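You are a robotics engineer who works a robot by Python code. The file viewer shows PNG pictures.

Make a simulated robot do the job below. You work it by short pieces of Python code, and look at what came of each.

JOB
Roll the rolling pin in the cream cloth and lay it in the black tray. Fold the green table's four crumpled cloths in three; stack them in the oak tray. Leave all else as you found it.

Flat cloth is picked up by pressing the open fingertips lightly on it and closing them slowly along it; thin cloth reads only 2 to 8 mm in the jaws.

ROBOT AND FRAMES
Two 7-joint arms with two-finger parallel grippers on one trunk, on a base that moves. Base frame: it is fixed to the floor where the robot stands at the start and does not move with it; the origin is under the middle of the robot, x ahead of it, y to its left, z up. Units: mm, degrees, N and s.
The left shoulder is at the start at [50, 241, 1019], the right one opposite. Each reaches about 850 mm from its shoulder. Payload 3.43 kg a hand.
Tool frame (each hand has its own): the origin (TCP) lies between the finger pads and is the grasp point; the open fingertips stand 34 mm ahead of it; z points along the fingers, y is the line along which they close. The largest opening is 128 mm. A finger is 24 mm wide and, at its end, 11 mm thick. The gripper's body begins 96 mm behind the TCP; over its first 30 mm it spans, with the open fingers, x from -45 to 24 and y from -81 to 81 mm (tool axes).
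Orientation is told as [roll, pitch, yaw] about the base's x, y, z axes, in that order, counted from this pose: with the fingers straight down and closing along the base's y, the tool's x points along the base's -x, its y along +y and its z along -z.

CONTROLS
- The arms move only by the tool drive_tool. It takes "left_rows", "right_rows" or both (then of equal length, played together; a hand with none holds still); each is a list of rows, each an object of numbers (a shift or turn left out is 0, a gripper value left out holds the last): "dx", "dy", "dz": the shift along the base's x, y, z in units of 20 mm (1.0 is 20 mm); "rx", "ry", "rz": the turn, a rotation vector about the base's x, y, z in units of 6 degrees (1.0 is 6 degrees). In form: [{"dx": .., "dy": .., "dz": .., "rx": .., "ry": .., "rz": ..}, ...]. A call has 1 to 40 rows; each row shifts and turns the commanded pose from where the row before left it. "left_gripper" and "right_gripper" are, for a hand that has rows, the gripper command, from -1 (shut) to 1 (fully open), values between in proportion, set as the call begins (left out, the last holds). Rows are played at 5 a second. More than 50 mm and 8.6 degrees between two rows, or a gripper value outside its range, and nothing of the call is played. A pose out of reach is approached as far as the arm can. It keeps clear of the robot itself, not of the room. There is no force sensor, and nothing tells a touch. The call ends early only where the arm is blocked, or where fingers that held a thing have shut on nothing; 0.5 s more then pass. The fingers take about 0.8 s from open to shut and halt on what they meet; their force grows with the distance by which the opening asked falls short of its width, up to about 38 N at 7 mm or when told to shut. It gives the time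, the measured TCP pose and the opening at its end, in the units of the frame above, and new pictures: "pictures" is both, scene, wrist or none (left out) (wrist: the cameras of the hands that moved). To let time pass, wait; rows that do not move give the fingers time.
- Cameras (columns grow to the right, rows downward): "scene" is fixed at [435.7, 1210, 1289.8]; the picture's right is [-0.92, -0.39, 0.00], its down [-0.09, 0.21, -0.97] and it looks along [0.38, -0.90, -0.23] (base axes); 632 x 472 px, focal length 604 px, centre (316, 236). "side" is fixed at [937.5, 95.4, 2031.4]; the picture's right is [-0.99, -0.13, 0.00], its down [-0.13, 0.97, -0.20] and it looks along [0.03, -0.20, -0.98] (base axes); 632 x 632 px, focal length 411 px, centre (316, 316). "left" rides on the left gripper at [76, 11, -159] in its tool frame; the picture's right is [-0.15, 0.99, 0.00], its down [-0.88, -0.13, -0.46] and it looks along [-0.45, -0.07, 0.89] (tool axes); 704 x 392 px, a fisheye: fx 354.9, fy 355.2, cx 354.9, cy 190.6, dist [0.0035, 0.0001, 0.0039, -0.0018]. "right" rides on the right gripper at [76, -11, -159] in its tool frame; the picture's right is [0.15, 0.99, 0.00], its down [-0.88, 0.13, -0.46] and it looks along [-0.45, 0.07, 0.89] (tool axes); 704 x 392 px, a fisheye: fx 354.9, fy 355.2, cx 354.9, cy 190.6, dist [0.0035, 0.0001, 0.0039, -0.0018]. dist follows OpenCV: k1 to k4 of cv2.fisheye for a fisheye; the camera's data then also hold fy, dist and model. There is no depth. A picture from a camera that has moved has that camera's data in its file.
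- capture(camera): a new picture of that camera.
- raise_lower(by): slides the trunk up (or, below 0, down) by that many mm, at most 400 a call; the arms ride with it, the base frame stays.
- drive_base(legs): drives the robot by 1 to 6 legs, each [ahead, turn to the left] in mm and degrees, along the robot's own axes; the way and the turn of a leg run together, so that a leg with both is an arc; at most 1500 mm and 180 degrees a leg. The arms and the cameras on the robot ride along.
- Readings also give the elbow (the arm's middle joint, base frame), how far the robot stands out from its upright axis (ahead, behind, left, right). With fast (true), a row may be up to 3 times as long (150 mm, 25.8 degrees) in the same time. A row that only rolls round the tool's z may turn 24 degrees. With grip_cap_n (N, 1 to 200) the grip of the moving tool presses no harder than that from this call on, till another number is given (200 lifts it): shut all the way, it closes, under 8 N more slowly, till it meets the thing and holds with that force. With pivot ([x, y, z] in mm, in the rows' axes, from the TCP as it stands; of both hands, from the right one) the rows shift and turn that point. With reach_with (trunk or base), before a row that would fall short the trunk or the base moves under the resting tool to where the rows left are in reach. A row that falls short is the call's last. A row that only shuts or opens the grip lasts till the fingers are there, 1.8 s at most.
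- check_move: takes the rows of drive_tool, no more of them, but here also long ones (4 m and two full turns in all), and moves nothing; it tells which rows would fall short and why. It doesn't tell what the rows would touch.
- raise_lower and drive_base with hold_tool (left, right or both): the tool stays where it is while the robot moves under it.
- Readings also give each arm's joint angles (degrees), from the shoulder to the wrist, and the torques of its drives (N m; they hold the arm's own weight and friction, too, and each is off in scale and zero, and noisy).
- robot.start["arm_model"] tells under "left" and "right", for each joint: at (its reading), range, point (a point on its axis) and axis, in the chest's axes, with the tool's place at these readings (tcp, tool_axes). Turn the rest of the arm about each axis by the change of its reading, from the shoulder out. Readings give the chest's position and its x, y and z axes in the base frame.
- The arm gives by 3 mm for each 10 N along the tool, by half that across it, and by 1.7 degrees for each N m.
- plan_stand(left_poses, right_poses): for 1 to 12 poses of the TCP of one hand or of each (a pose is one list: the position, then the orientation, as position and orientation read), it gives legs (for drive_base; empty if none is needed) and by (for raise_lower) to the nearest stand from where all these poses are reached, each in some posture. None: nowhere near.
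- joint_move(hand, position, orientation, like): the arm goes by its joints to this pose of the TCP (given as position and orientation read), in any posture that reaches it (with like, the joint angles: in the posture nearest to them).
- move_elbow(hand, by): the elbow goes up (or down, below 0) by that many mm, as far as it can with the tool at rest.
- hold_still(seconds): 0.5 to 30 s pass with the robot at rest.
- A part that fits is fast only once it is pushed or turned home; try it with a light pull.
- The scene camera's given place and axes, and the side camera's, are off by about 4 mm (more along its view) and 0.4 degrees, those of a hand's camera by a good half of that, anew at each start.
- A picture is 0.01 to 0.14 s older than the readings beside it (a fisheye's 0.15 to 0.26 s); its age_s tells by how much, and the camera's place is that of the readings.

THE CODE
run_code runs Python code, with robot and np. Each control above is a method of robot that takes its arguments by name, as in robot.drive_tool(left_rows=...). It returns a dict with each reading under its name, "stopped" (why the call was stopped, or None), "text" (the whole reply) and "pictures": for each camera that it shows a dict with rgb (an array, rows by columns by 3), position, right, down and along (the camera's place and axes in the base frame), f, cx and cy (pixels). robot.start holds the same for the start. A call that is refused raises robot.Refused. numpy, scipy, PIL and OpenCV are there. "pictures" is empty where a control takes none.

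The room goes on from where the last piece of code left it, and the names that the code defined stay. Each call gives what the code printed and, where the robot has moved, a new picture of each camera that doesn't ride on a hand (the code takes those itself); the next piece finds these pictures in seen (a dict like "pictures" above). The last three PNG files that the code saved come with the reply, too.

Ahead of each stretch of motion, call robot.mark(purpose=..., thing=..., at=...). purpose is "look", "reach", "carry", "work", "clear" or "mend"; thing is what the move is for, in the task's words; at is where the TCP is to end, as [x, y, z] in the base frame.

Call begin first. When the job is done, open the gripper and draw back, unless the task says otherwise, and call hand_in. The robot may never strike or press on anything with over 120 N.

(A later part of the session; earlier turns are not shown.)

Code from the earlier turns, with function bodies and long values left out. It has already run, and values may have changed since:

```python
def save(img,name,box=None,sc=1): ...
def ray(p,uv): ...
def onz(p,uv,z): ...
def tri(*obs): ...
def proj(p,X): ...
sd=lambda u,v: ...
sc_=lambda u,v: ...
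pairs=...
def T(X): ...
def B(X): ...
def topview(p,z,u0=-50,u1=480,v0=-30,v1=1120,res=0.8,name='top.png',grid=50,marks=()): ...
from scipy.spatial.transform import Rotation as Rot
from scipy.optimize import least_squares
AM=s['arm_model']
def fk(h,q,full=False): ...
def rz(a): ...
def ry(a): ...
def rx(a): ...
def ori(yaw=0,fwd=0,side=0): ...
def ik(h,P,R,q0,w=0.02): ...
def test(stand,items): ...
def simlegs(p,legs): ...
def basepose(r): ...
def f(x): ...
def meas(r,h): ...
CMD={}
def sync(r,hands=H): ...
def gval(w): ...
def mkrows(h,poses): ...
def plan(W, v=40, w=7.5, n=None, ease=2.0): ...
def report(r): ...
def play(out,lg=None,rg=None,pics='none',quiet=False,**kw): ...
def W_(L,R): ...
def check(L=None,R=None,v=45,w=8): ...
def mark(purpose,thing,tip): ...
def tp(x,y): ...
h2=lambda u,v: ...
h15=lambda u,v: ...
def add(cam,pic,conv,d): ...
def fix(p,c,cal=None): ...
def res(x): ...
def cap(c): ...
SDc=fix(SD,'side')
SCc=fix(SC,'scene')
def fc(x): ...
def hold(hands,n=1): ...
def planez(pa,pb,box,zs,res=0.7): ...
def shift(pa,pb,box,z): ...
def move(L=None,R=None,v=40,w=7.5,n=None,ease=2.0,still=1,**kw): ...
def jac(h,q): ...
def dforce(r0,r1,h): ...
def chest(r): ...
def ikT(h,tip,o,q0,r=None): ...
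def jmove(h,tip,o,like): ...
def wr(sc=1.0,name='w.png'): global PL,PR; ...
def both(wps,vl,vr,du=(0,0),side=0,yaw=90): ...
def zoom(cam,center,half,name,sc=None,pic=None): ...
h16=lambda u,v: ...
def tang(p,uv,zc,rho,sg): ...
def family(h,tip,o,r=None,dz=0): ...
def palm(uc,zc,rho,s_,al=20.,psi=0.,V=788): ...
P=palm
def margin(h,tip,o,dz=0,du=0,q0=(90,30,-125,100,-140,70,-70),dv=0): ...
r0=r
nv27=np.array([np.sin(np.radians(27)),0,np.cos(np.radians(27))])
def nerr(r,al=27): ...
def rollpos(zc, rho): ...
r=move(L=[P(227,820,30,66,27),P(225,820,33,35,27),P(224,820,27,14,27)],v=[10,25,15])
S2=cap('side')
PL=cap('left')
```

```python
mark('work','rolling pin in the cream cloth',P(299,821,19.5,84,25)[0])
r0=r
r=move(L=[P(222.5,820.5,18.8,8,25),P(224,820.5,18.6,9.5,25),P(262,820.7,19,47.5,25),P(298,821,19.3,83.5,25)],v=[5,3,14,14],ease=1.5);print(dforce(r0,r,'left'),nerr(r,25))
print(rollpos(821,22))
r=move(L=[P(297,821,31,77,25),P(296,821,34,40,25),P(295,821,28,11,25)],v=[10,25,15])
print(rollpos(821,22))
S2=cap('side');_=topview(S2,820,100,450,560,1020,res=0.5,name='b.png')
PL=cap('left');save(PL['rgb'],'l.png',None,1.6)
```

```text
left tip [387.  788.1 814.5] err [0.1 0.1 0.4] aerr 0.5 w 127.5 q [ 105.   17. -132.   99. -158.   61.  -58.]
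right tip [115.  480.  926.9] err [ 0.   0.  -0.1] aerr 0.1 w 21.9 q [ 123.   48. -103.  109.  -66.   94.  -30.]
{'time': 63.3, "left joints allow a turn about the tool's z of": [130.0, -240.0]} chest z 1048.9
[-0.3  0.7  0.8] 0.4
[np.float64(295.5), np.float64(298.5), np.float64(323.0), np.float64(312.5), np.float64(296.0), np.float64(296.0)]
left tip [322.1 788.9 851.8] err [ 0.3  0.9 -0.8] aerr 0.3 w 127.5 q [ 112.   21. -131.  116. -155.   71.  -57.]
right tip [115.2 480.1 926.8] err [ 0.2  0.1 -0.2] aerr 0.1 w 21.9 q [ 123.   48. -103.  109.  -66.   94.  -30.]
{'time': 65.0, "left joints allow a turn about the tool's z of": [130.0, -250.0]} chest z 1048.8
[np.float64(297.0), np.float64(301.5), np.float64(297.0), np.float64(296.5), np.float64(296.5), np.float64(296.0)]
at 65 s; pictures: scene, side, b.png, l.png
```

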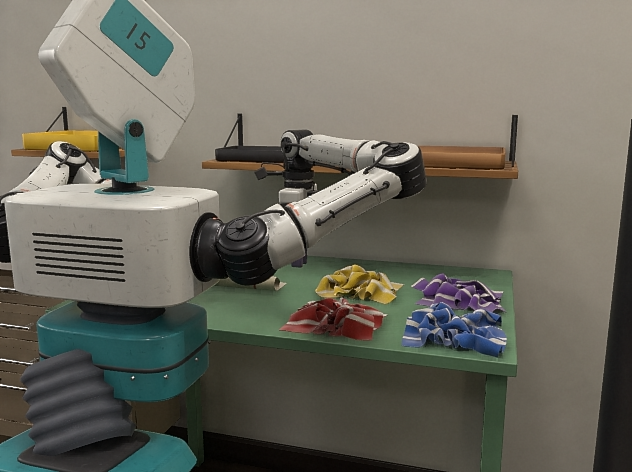

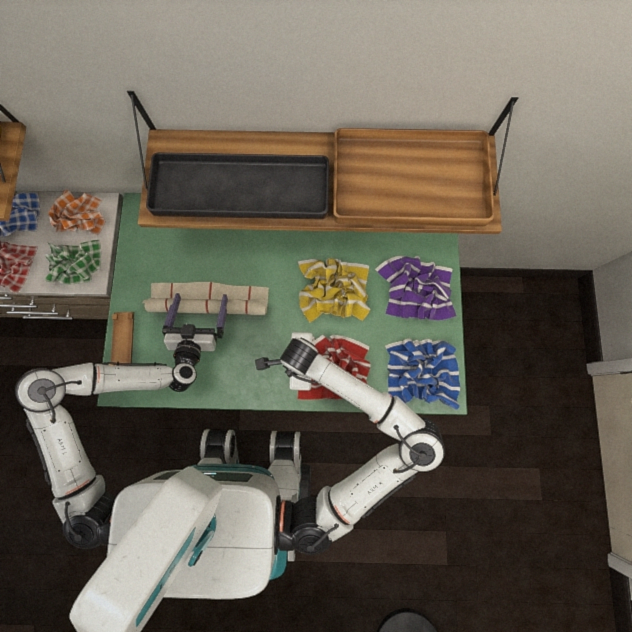

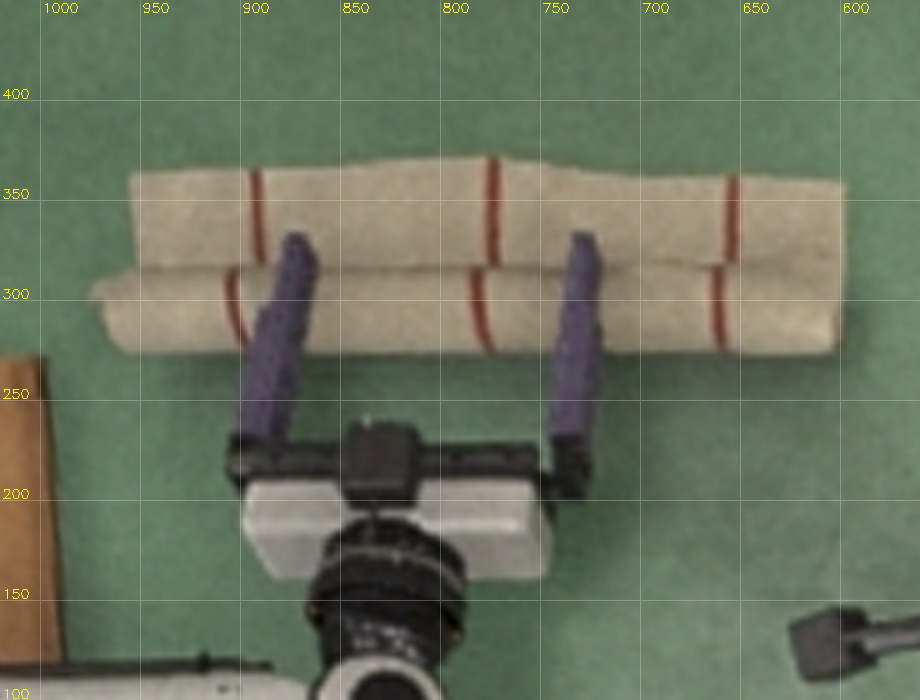

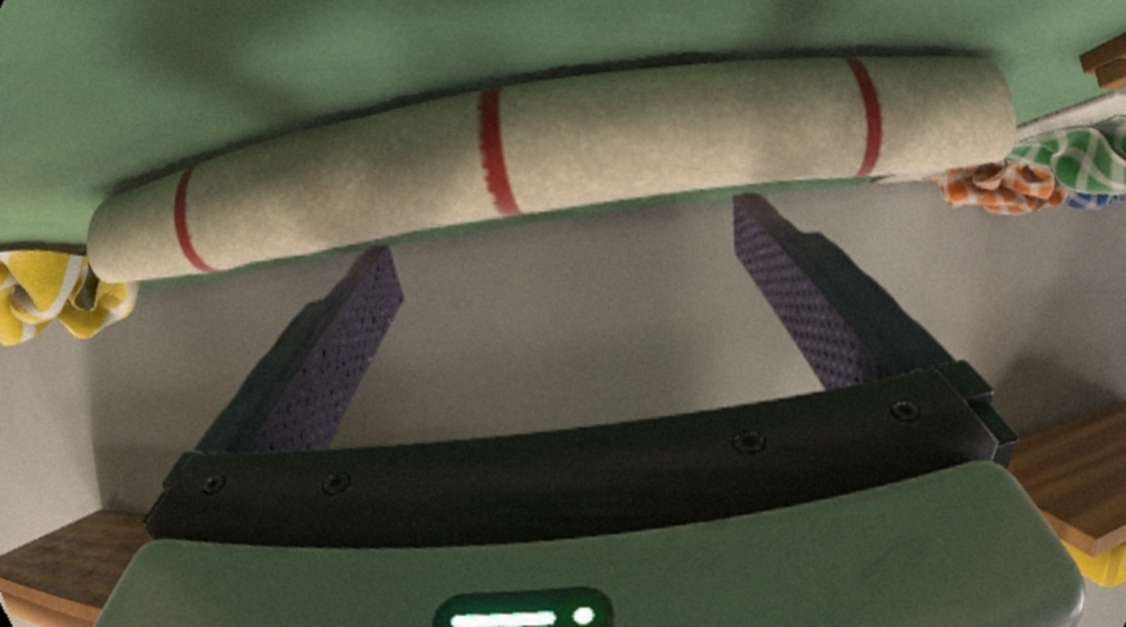

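```python
mark('work','rolling pin in the cream cloth',P(373,821.5,19.5,86,25)[0])
r0=r
r=move(L=[P(295,821,19,8,25),P(296.5,821,18.9,9.5,25),P(335,821.3,19.3,48,25),P(372,821.6,19.6,85,25)],v=[5,3,14,14],ease=1.5);print(dforce(r0,r,'left'),nerr(r,25))
print(rollpos(821,22))
def gp(uc,zc,fwd,over,V=788,yaw=90):
    R=ori(yaw,fwd,0);return (np.array([uc,V,zc])+over*R[:,2],R)
path=[P(371,821.5,34,75,26),((385,788,885),(30,52,0)),((350,788,880),(80,32,0)),gp(371,821.5,27,-34)]
check(L=path+[gp(371,821.5,27,7)])
mark('reach','rolled cream cloth with the pin',gp(371,821.5,27,7)[0])
r=move(L=path,v=[12,35,35,20],lg=70)
print(rollpos(821,22))
S2=cap('side');_=topview(S2,820,200,480,560,1020,res=0.5,name='b.png')
PL=cap('left');save(PL['rgb'],'l.png',None,1.6)
```

```text
left tip [462.6 788.9 815.5] err [0.2 0.9 1.2] aerr 0.4 w 127.5 q [ 102.   13. -132.   79. -154.   48.  -65.]
right tip [114.9 479.9 926.9] err [-0.1 -0.1 -0.1] aerr 0.1 w 21.9 q [ 123.   48. -103.  109.  -66.   94.  -30.]
{'time': 68.6, "left joints allow a turn about the tool's z of": [120.0, -260.0]} chest z 1049.2
[-2.6  0.   2.3] 1.2
[np.float64(370.0), np.float64(371.0), np.float64(405.0), np.float64(359.0), np.float64(370.5), np.float64(370.5)]
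14 rows: every row is in reach
left tip [356.  788.5 850.7] err [ 0.4  0.5 -1.1] aerr 0.4 w 71.4 q [ 105.   21. -106.   79.  -98.   68.  -29.]
right tip [115.2 480.1 926.9] err [ 0.2  0.1 -0.1] aerr 0.1 w 21.9 q [ 123.   48. -103.  109.  -66.   94.  -30.]
{'time': 72.3, "left joints allow a turn about the tool's z of": [140.0, -200.0]} chest z 1049.3
[np.float64(368.5), np.float64(369.0), None, np.float64(368.5), np.float64(368.5), np.float64(369.0)]
at 72 s; pictures: scene, side, b.png, l.png
```

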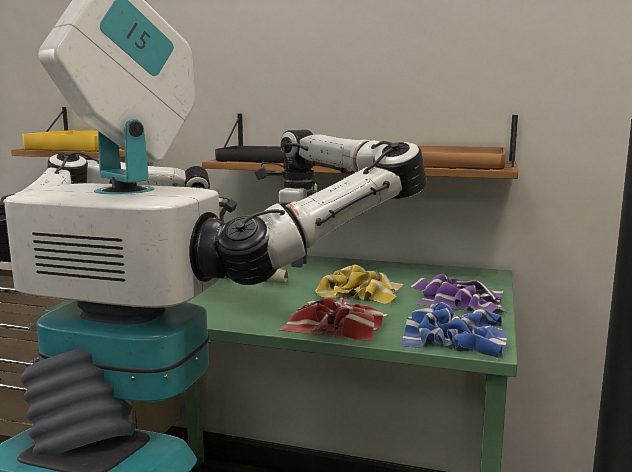

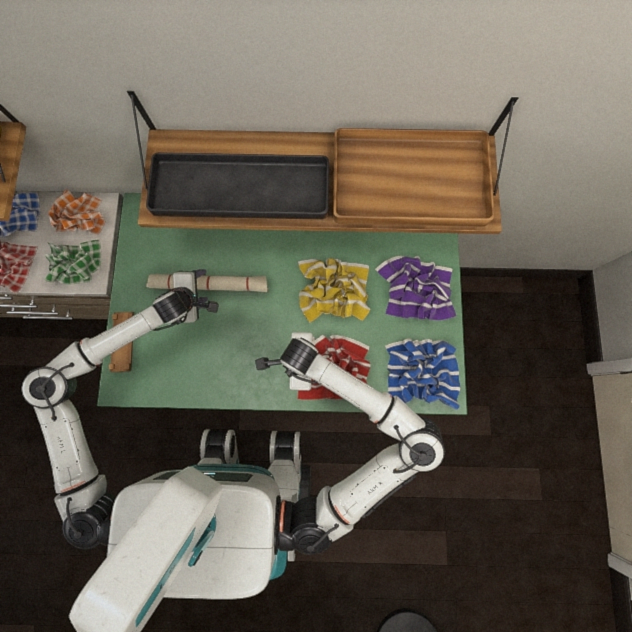

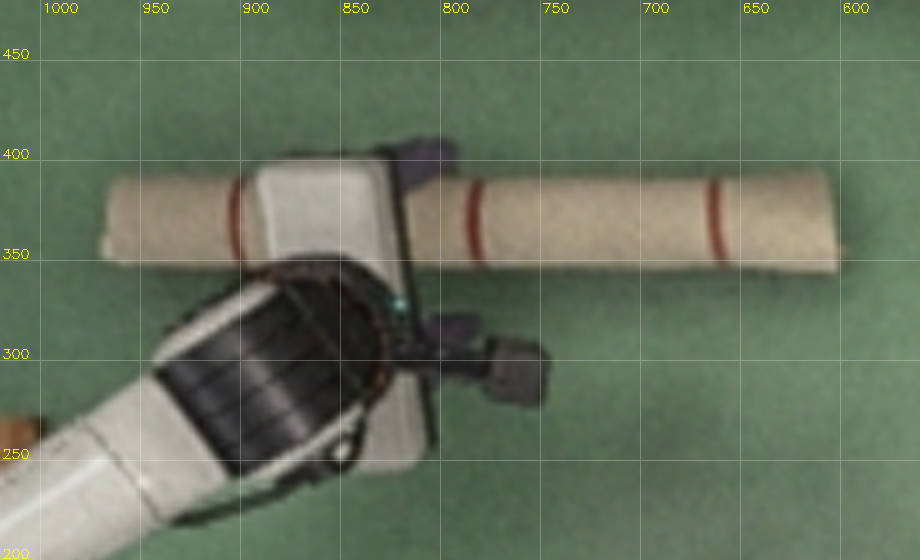

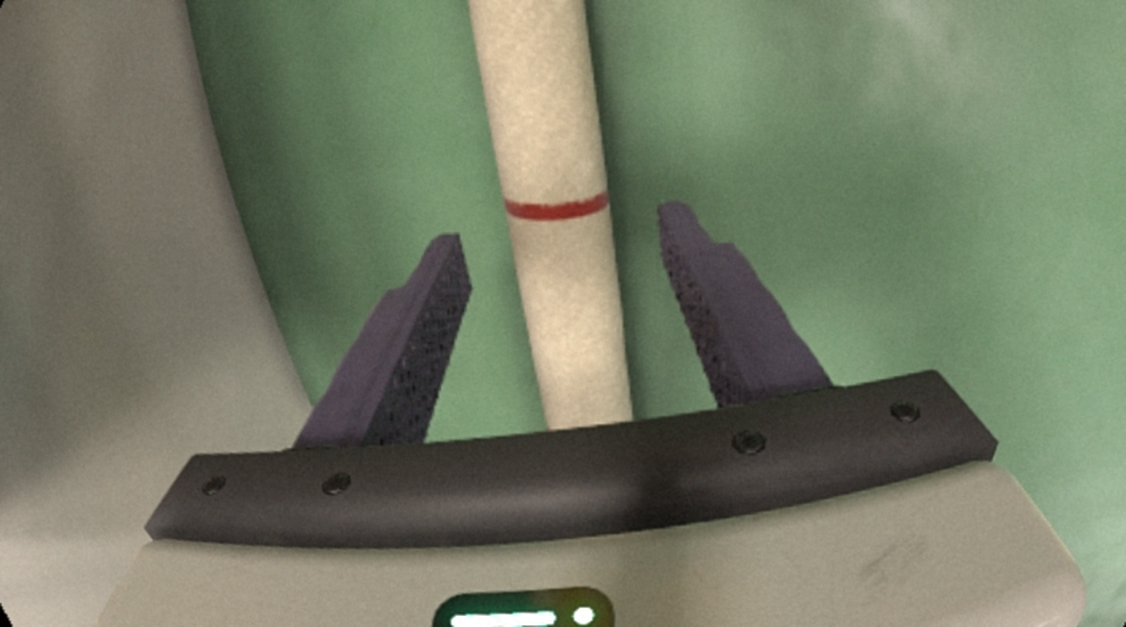

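```python
print(tang(PL,h16(505,205),821.3,22,1),tang(PL,h16(608,200),821.3,22,-1))
r=move(L=[gp(369.5,821.3,19,-14,786),gp(369.5,821.3,18,8,786)],lg=57,v=14,w=5)
r=play(hold(['left']),lg=0,grip_cap_n=30)
PL=cap('left');save(PL['rgb'],'l.png',None,1.6)
for k in ('oak FR top','oak FL top','oak BR top','oak BL top','blk FL top','blk FR top','shelf FL top','shelf FR top'):
    a,b=pairs[k];X,e=tri((SDc,sd(*a)),(SCc,sc_(*b)));print(k,T(X),round(e,1))
_=topview(SDc,1151,400,720,0,900,res=0.6,name='b.png')
```

```text
(np.float64(369.4), 782) (np.float64(371.3), 779)
left tip [371.9 785.9 812.3] err [-0.1 -0.1 -1.4] aerr 0.4 w 57.0 q [  99.   13. -104.   59.  -89.   72.  -43.]
right tip [115.3 480.2 926.9] err [ 0.3  0.2 -0.1] aerr 0.1 w 21.9 q [ 123.   48. -103.  109.  -66.   94.  -30.]
{'time': 73.7, "left joints allow a turn about the tool's z of": [130.0, -210.0]} chest z 1049.3
left tip [371.9 786.6 813. ] err [-0.1  0.6 -0.7] aerr 0.3 w 40.5 q [  99.   14. -104.   60.  -90.   72.  -42.]
right tip [115.1 480.  926.9] err [ 0.1  0.  -0.1] aerr 0.1 w 21.9 q [ 123.   48. -103.  109.  -66.   94.  -30.]
{'time': 75.0, "left joints allow a turn about the tool's z of": [130.0, -210.0]} chest z 1049.4
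oak FR top [ 442.2   51.8 1153.3] 0.7
oak FL top [ 439.   411.6 1155.8] 1.3
oak BR top [ 662.6   51.4 1157.4] 1.0
oak BL top [ 660.6  413.  1157.5] 0.1
blk FL top [ 446.8  841.3 1151. ] 0.1
blk FR top [ 449.5  426.6 1148.5] 1.5
shelf FL top [ 426.   874.9 1117. ] 0.2
shelf FR top [ 429.5   17.5 1118.7] 0.3
at 75 s; pictures: scene, side, l.png, b.png
```

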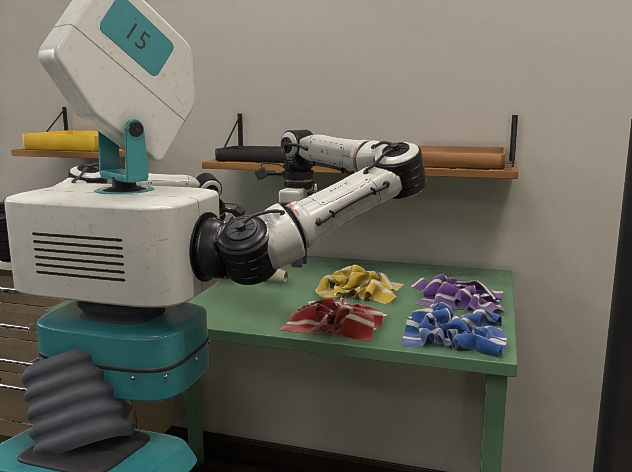

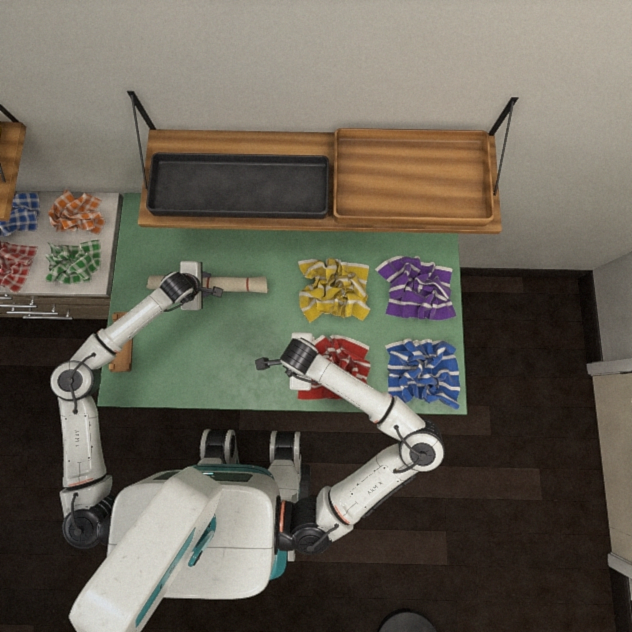

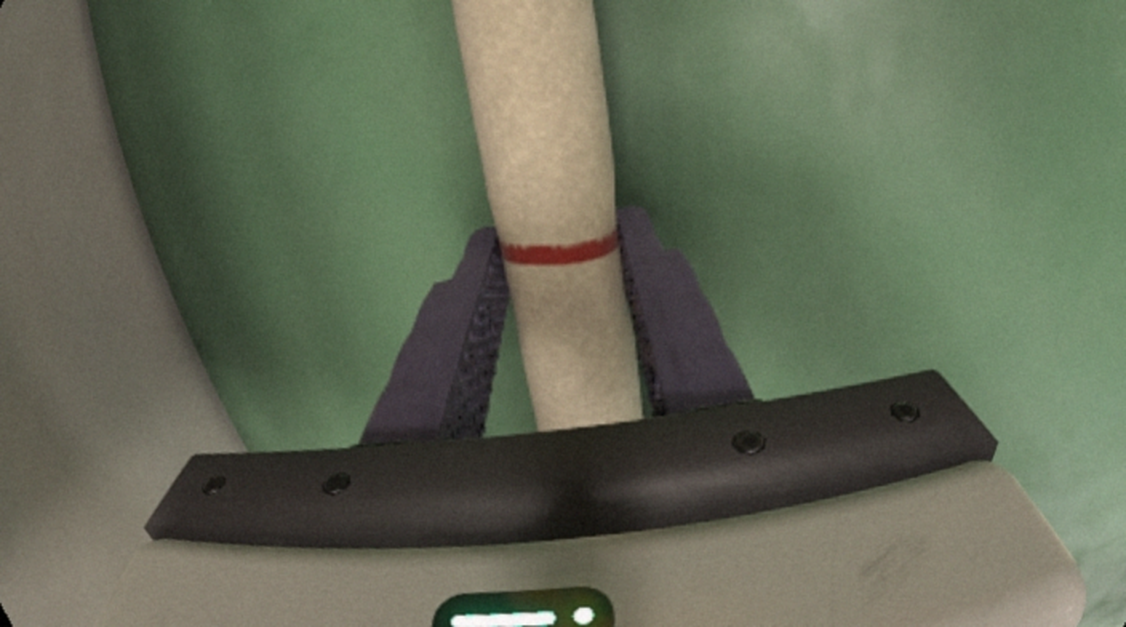

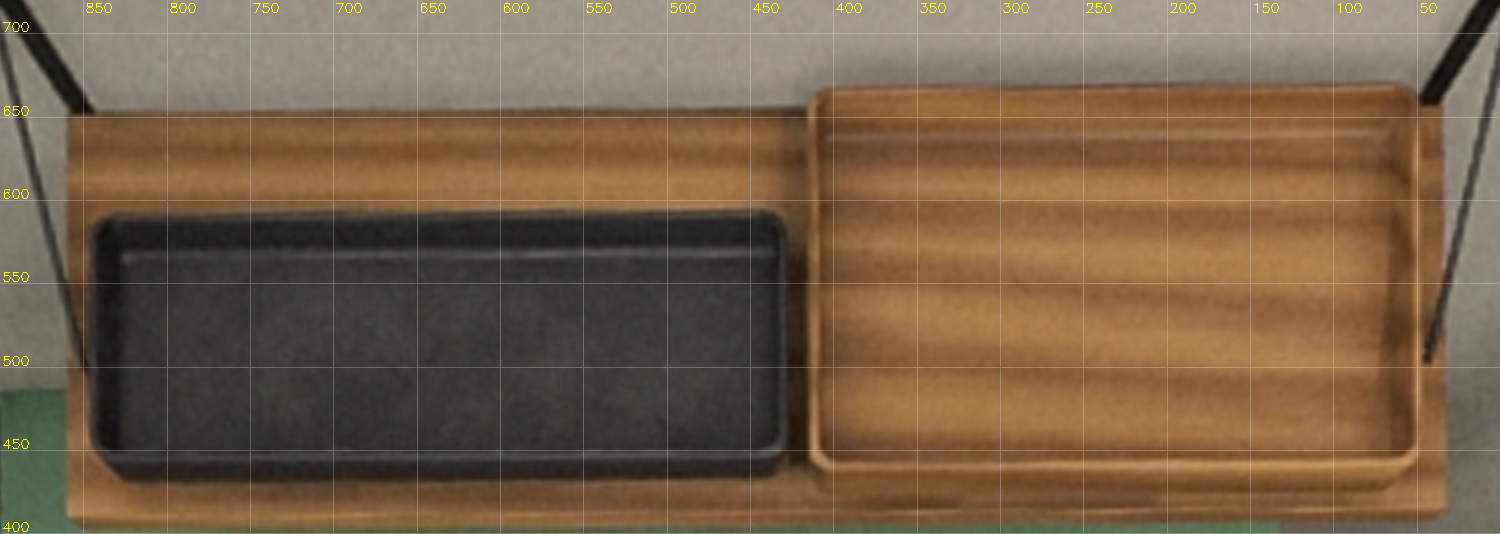

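```python
mark('carry','rolled cream cloth with the pin',(508,638,1137))
r=move(L=[((366,785,845),(90,18,0)),((325,755,935),(90,19,0)),((315,720,1030),(90,21,0))],v=[20,35,35],still=0)
r=robot.raise_lower(by=178);sync(r);report(r)
PL=cap('left');save(PL['rgb'],'l.png',None,1.6)
r=robot.drive_base(legs=[[60,-22]],hold_tool='left');sync(r);report(r);print(basepose(r))
check(L=[((420,660,1215),(90,21,0)),((515,638,1200),(90,22,0)),((508,638,1137),(90,22,0))])
```

```text
left tip [ 314.1  720.7 1029.1] err [-0.9  0.7 -0.9] aerr 0.1 w 40.5 q [120.   6. -96.  57. -80.  91. -39.]
right tip [115.4 480.2 926.8] err [ 0.4  0.2 -0.2] aerr 0.1 w 21.9 q [ 123.   48. -103.  109.  -66.   94.  -30.]
{'time': 77.2, "left joints allow a turn about the tool's z of": [130.0, -210.0]} chest z 1049.9
left tip [ 315.1  720.3 1205.5] err [0. 0. 0.] aerr 0.0 w 40.5 q [120.   6. -96.  57. -80.  90. -39.]
right tip [ 115.6  479.8 1104.2] err [0. 0. 0.] aerr 0.0 w 21.9 q [ 123.   48. -103.  109.  -66.   94.  -30.]
{'time': 79.8} chest z 1228.2
left tip [ 315.8  719.6 1206.8] err [0. 0. 0.] aerr 0.0 w 40.5 q [130.  44. -99. 100. -79.  99. -15.]
right tip [  66.3  331.  1104.2] err [0. 0. 0.] aerr 0.0 w 21.9 q [ 122.   48. -102.  109.  -66.   94.  -30.]
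{'time': 83.8} chest z 1227.8
[-230.8  679.6  -21.8]
7 rows: every row is in reach
at 84 s; pictures: scene, side, l.png
```

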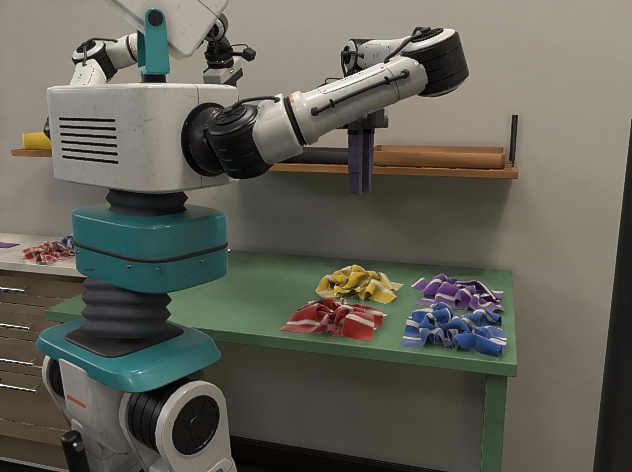

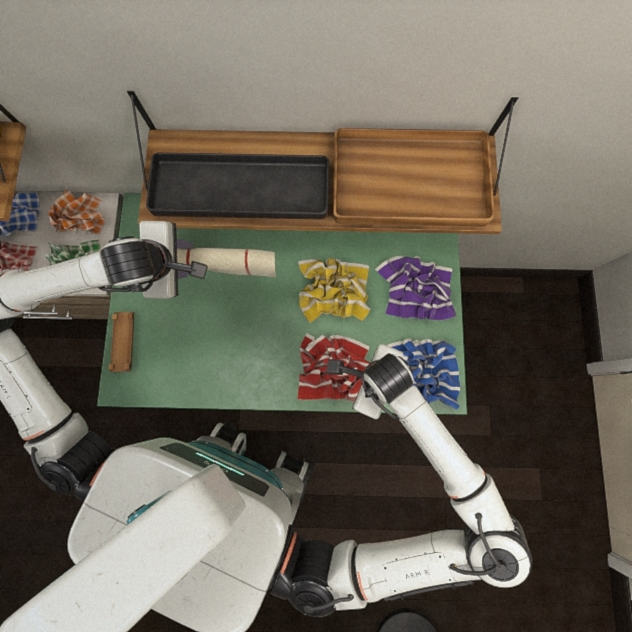

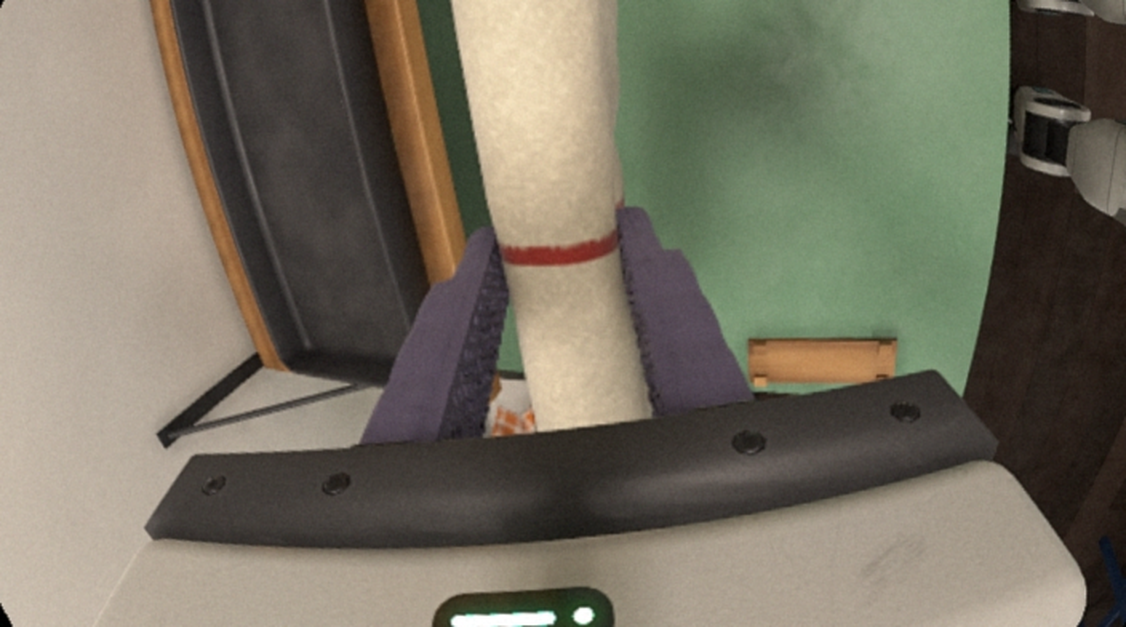

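```python
Rr=ori(90,21,0);print('tilt drift',np.degrees(Rot.from_matrix(CMD['left'][1]@Rr.T).as_rotvec()))
r=move(L=[((420,668,1210),(90,21,0)),((515,640,1198),(90,22,0)),((530,638,1166),(90,22,0))],v=[35,35,18])
PL=cap('left');save(PL['rgb'],'l.png',None,1.6)
S2=cap('side');_=topview(S2,1160,400,720,380,900,res=0.5,name='b.png')
```

```text
tilt drift [-0.1 -0.1 -0.1]
left tip [ 529.9  638.1 1166.1] err [-0.1  0.1  0.1] aerr 0.3 w 40.5 q [ 110.    6. -101.   18.  -88.   88.  -57.]
right tip [  66.5  330.9 1104.2] err [ 0.2 -0.2  0. ] aerr 0.1 w 21.9 q [ 122.   48. -102.  109.  -66.   94.  -30.]
{'time': 86.2, "left joints allow a turn about the tool's z of": [110.0, -230.0]} chest z 1227.8
at 87 s; pictures: scene, side, l.png, b.png
```

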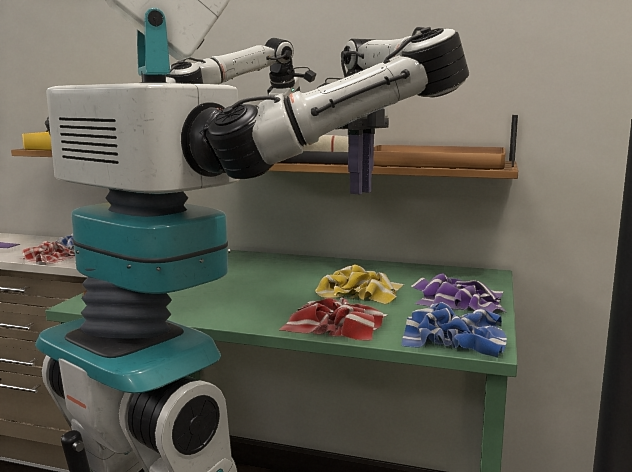

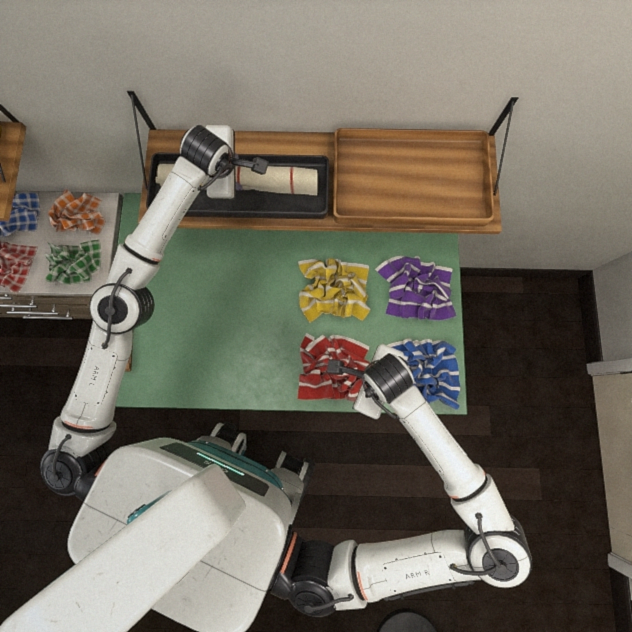

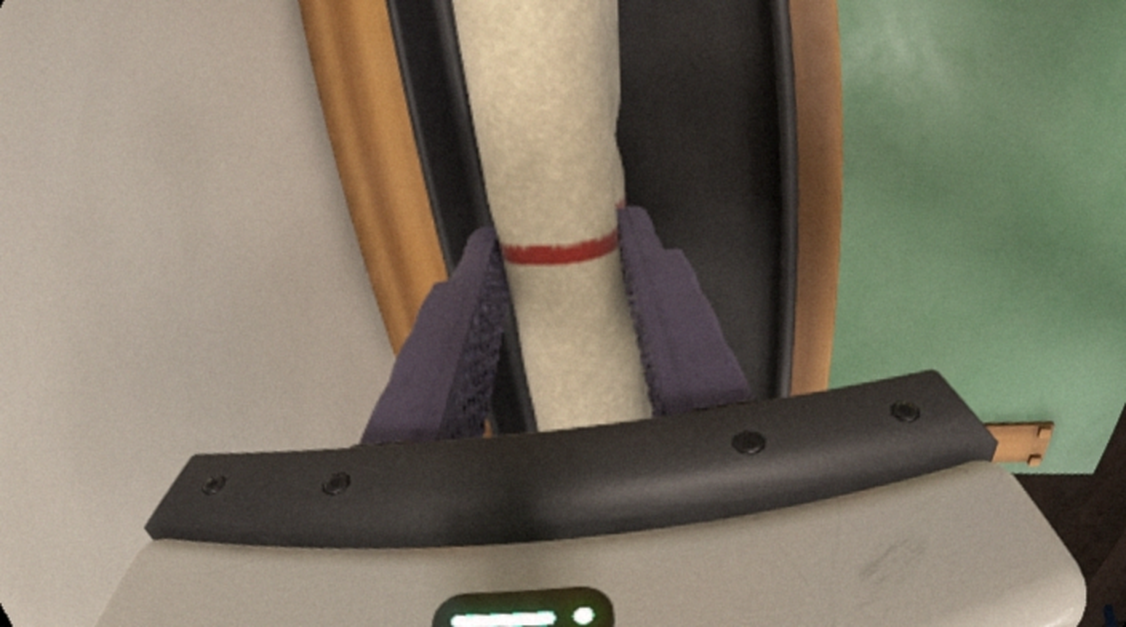

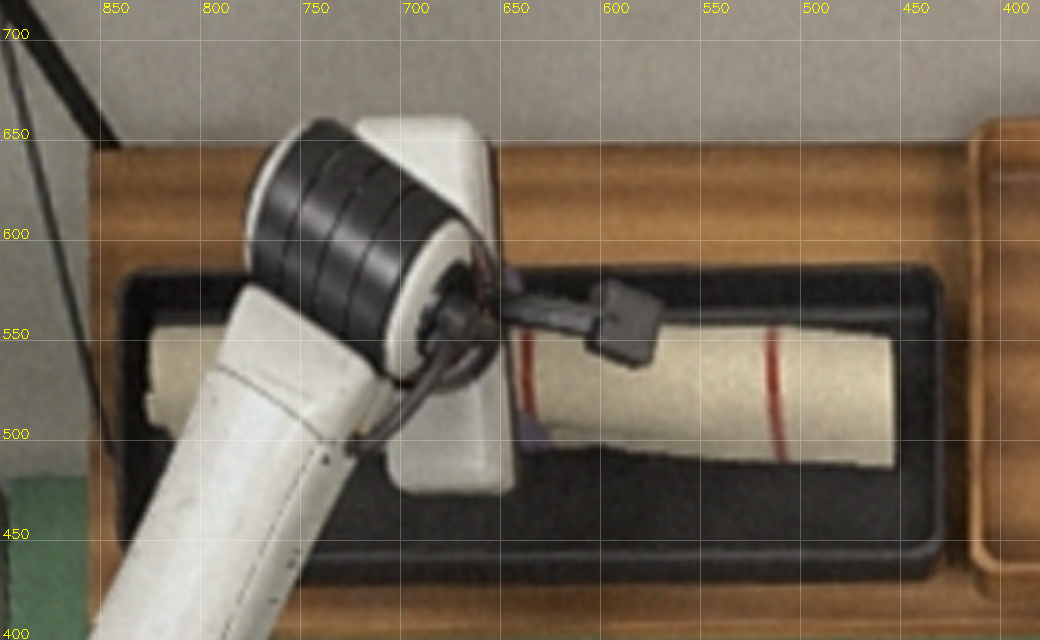

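```python
r0=r
r=move(L=[((521,638,1156),None),((508,638,1143),None)],v=9,ease=1.5);print(dforce(r0,r,'left'))
z=1143
while meas(r,'left')[0][2]-z<1.0 and z>1130:
    z-=2.5;r=move(L=[((507,638,z),None)],n=1,ease=0,still=0,quiet=True);print(z,meas(r,'left')[0],dforce(r0,r,'left'))
PL=cap('left');save(PL['rgb'],'l.png',None,1.6)
```

```text
left tip [ 507.8  638.2 1142.9] err [-0.2  0.2 -0.1] aerr 0.3 w 40.5 q [ 111.   17. -102.   43.  -89.   86.  -43.]
right tip [  66.4  330.8 1104.2] err [ 0.1 -0.3  0. ] aerr 0.1 w 21.9 q [ 122.   48. -102.  109.  -66.   94.  -30.]
{'time': 87.9, "left joints allow a turn about the tool's z of": [120.0, -210.0]} chest z 1227.8
[ 0.7  0.9 -1.9]
1140.5 [ 507.   637.8 1140.3] [-0.1  0.7 -0.8]
1138.0 [ 507.1  637.7 1139.4] [-0.3  0.7  0.6]
at 89 s; pictures: scene, side, l.png
```

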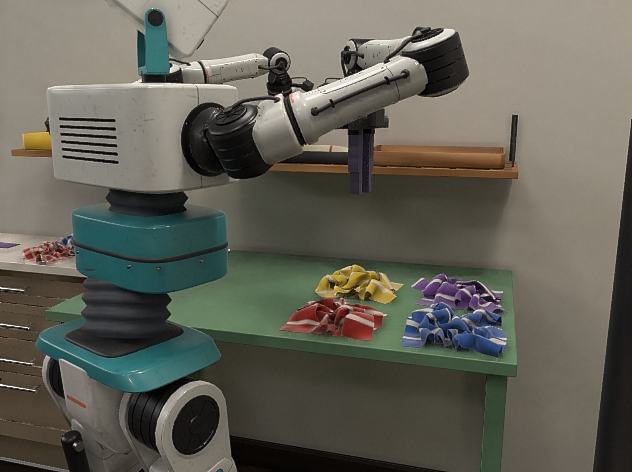

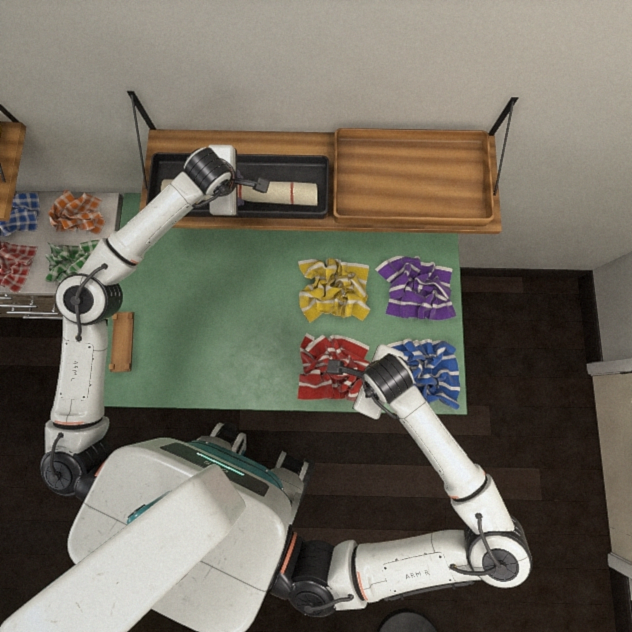

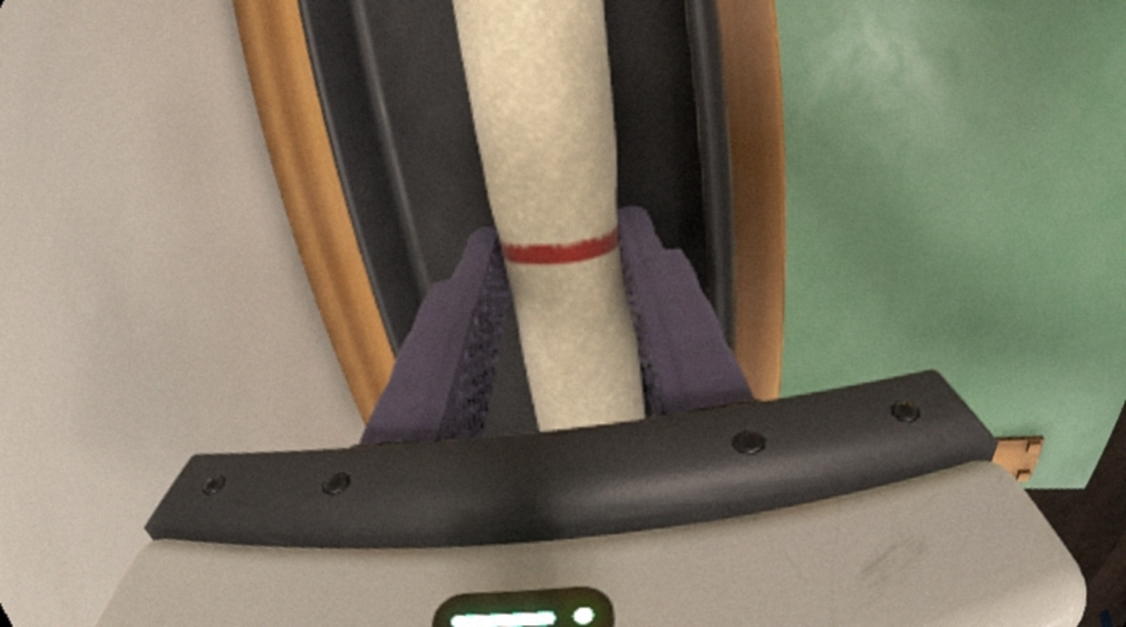

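```python
mark('clear','rolled cream cloth with the pin',(330,600,1195))
r=move(L=[((507,638,1140),None)],n=2,still=0,lg=55,quiet=True)
ax=CMD['left'][1][:,2]
r=move(L=[(np.array([507,638,1140])-52*ax,None),((430,625,1205),(90,14,0)),((330,600,1195),(90,5,0))],v=[18,35,35])
S2=cap('side');_=topview(S2,1148,400,720,380,900,res=0.5,name='b.png')
PL=cap('left');save(PL['rgb'],'l.png',None,1.6)
```

```text
left tip [ 329.9  599.9 1195.3] err [-0.1 -0.1  0.3] aerr 0.1 w 55.5 q [119.  18. -96.  61. -72. 104. -24.]
right tip [  66.1  330.7 1104.2] err [-0.2 -0.3  0. ] aerr 0.1 w 21.9 q [ 122.   48. -102.  109.  -66.   94.  -30.]
{'time': 92.1, "left joints allow a turn about the tool's z of": [150.0, -200.0]} chest z 1227.1
at 92 s; pictures: scene, side, b.png, l.png
```

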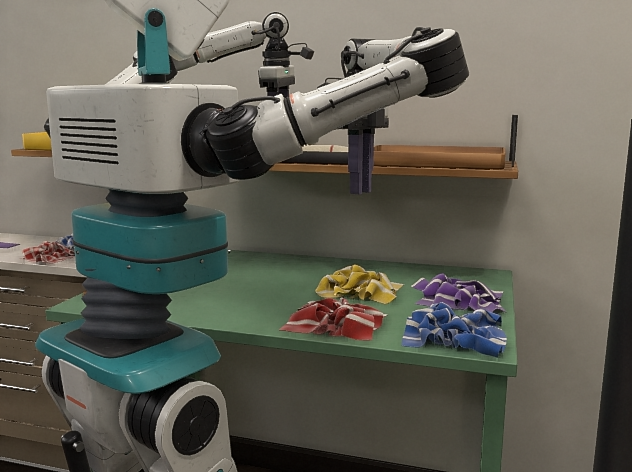

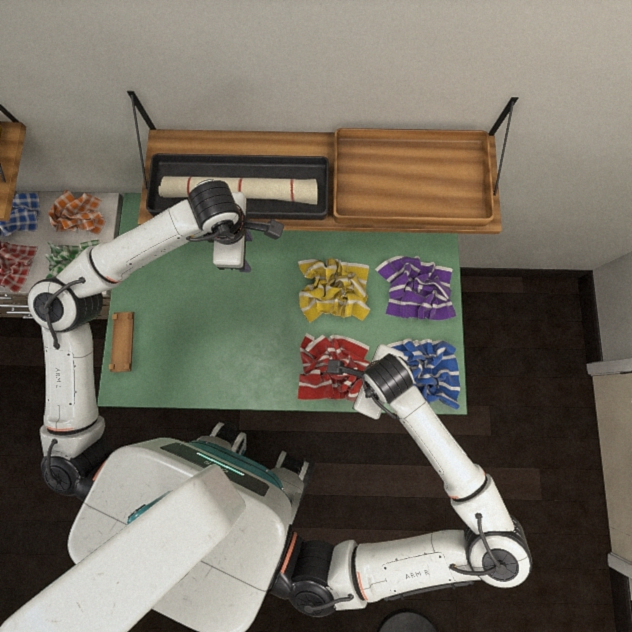

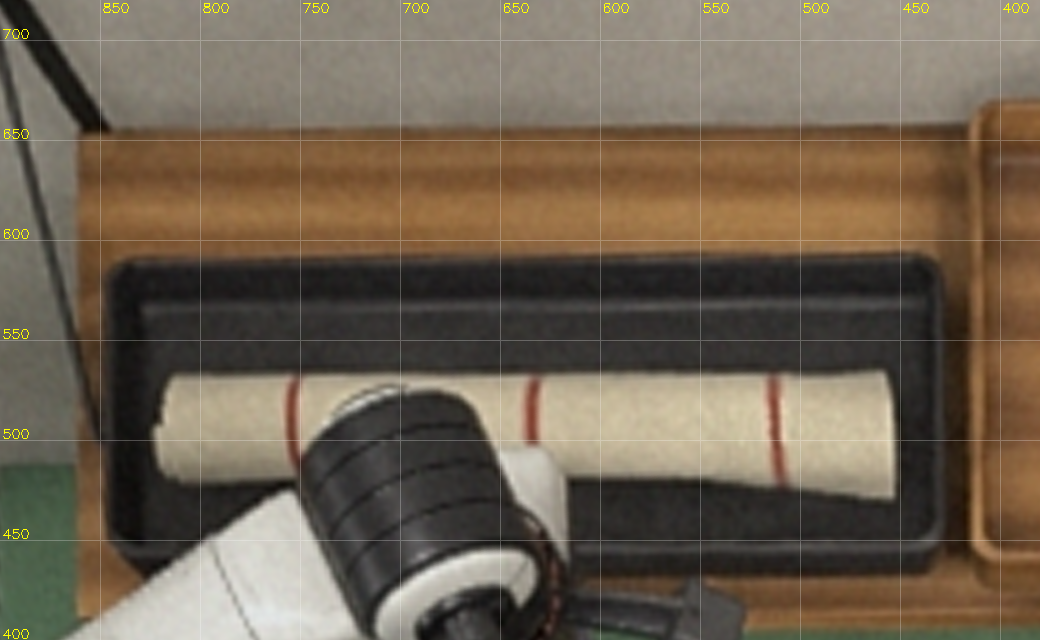

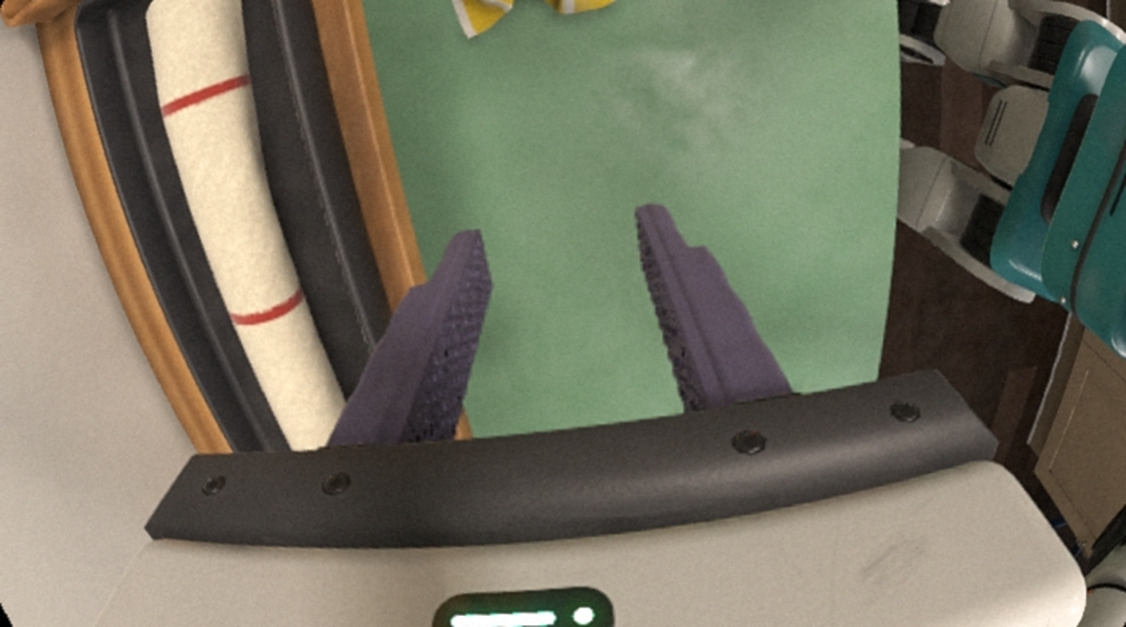

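```python
def marginS(stand,h,tip,o,q0=(110,25,-110,95,-85,75,-20)):
    u,v,hd,z=stand;R=ori(*o) if np.ndim(o)==1 else o;Pt=np.array(tip,float)-34*R[:,2]
    Rc=rz(hd).T;Pp=Rc@(Pt-[u,v,z]);Rr=Rc@R;lo,hi=np.array(AM[h]['range']).T
    def f(q):
        p,r_=fk(h,q);m=np.minimum(q-lo,hi-q)
        return np.r_[(p-Pp)*3,Rot.from_matrix(r_@Rr.T).as_rotvec()*600,np.exp(-m/10)*5,0.01*(q-q0)]
    so=least_squares(f,np.array(q0,float),max_nfev=60);q=so.x;m=np.minimum(q-lo,hi-q)
    return (round(m.min()),int(m.argmin())+1,round(np.linalg.norm(so.fun[:6])/3)),q
def ev(stand,items):
    print(stand)
    for nm,vl,vr,u,z,f,sd_ in items:
        a,qa=marginS(stand,'left',(u,vl,z),(90,f,-sd_));b,qb=marginS(stand,'right',(u,vr,z),(-90,f,sd_))
        print('   ',nm,'L',a,qa.round(),'R',b,qb.round())
red=[('grasp',480,310,55,800,0,0),('hang',820,560,380,1110,30,0),('mid',820,560,220,950,15,0),('end',820,560,70,800,0,0),('pinch',820,560,150,800,0,0)]
ev((-295,695,-12,1227),red)
tray=[('over',361,101,420,1380,55,0),('touch',361,101,490,1330,55,0),('turn',361,101,590,1226,50,0),('end',361,101,500,1130,42,0)]
ev((-225,290,0,1229),tray+[('blue',210,45,50,800,0,0),('purple',220,40,310,800,0,0),('yellow',455,310,295,800,0,0),('hang',570,310,380,1110,30,0),('end',570,310,70,800,0,0)])
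```

```text
(-295, 695, -12, 1227)
    grasp L (10, 2, 0) [  67.  -13.  -93.   67. -112.   84.    3.] R (34, 3, 0) [  85.   58. -113.  104. -100.   64.  -53.]
    hang L (39, 3, 0) [ 117.   41. -108.   88.  -96.   75.  -31.] R (25, 2, 0) [107.   2. -99.  53. -90.  70. -50.]
    mid L (29, 4, 0) [ 104.   50. -110.  115. -101.   74.  -11.] R (39, 2, 0) [ 101.   16. -107.   90.  -93.   69.  -27.]
    end L (21, 4, 0) [  81.   50. -113.  123. -113.   69.    1.] R (35, 3, 0) [  84.   20. -112.  102. -102.   68.  -16.]
    pinch L (35, 3, 0) [  84.   46. -112.  108. -103.   66.  -13.] R (36, 2, 0) [  83.   13. -110.   82.  -94.   68.  -31.]
(-225, 290, 0, 1229)
    over L (36, 1, 0) [134.  16. -98.  74. -97.  77. -31.] R (36, 1, 0) [134.  34. -97.  82. -98.  76. -40.]
    touch L (35, 2, 0) [ 127.   12. -102.   64. -100.   68.  -35.] R (43, 1, 0) [ 127.   29. -102.   73. -100.   66.  -43.]
    turn L (16, 2, 0) [108.  -7. -98.  20. -98.  59. -59.] R (37, 2, 0) [ 112.   14. -104.   41.  -93.   56.  -59.]
    end L (36, 2, 0) [ 111.   13. -106.   66. -102.   63.  -30.] R (40, 3, 0) [ 112.   30. -107.   75. -102.   60.  -39.]
    blue L (21, 2, 0) [  70.   -2. -103.  100. -112.   82.   16.] R (10, 4, 0) [  76.   64. -114.  134. -121.   69.  -13.]
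    purple L (7, 2, 0) [  72.  -16.  -92.   32. -102.   77.  -41.] R (37, 3, 0) [  84.   36. -110.   74.  -89.   66.  -51.]
    yellow L (37, 3, 0) [  84.   27. -110.   77.  -91.   66.  -39.] R (21, 2, 0) [  77.   -2. -101.   54.  -95.   74.  -32.]
    hang L (41, 3, 0) [ 117.   51. -106.   96.  -94.   72.  -44.] R (28, 2, 0) [ 114.    5. -102.   75.  -93.   76.  -19.]
    end L (14, 4, 0) [  78.   69. -114.  130. -117.   67.  -23.] R (30, 2, 0) [  78.    7. -110.  108. -108.   74.   15.]
at 92 s; pictures: none, as the robot has not moved
```

```python
mark('reach','red cloth',(55,480,800))
r=robot.drive_base(legs=[[-65,10]],hold_tool='both');sync(r);print(basepose(r))
Lw=[((200,540,1080),(90,0,-4)),((60,500,890),(90,0,-6))];Rw=[((60,305,1020),(-98,0,4)),((55,295,890),(-90,0,6))]
c_=check(L=Lw+[((55,482,800),(90,0,-6))],R=Rw+[((55,308,800),(-90,0,6))])
if 'every row' in c_['text']:
    r=move(L=Lw,R=Rw,lg=32,rg=32,v=42);wr()
```

```text
[-265.1  688.4  -16. ]
12 rows: every row is in reach
left tip [ 59.9 500.9 889.8] err [-0.1  0.9 -0.2] aerr 0.3 w 32.4 q [  94.    0. -107.   96.  -89.   68.   21.]
right tip [ 55.3 294.9 889.4] err [ 0.3 -0.1 -0.6] aerr 0.2 w 31.8 q [  98.   62. -112.  108.  -86.   71.  -62.]
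{'time': 97.0, "left joints allow a turn about the tool's z of": [190.0, -150.0], "right joints allow a turn about the tool's z of": [230.0, -110.0]} chest z 1227.4
at 97 s; pictures: scene, side, w.png
```

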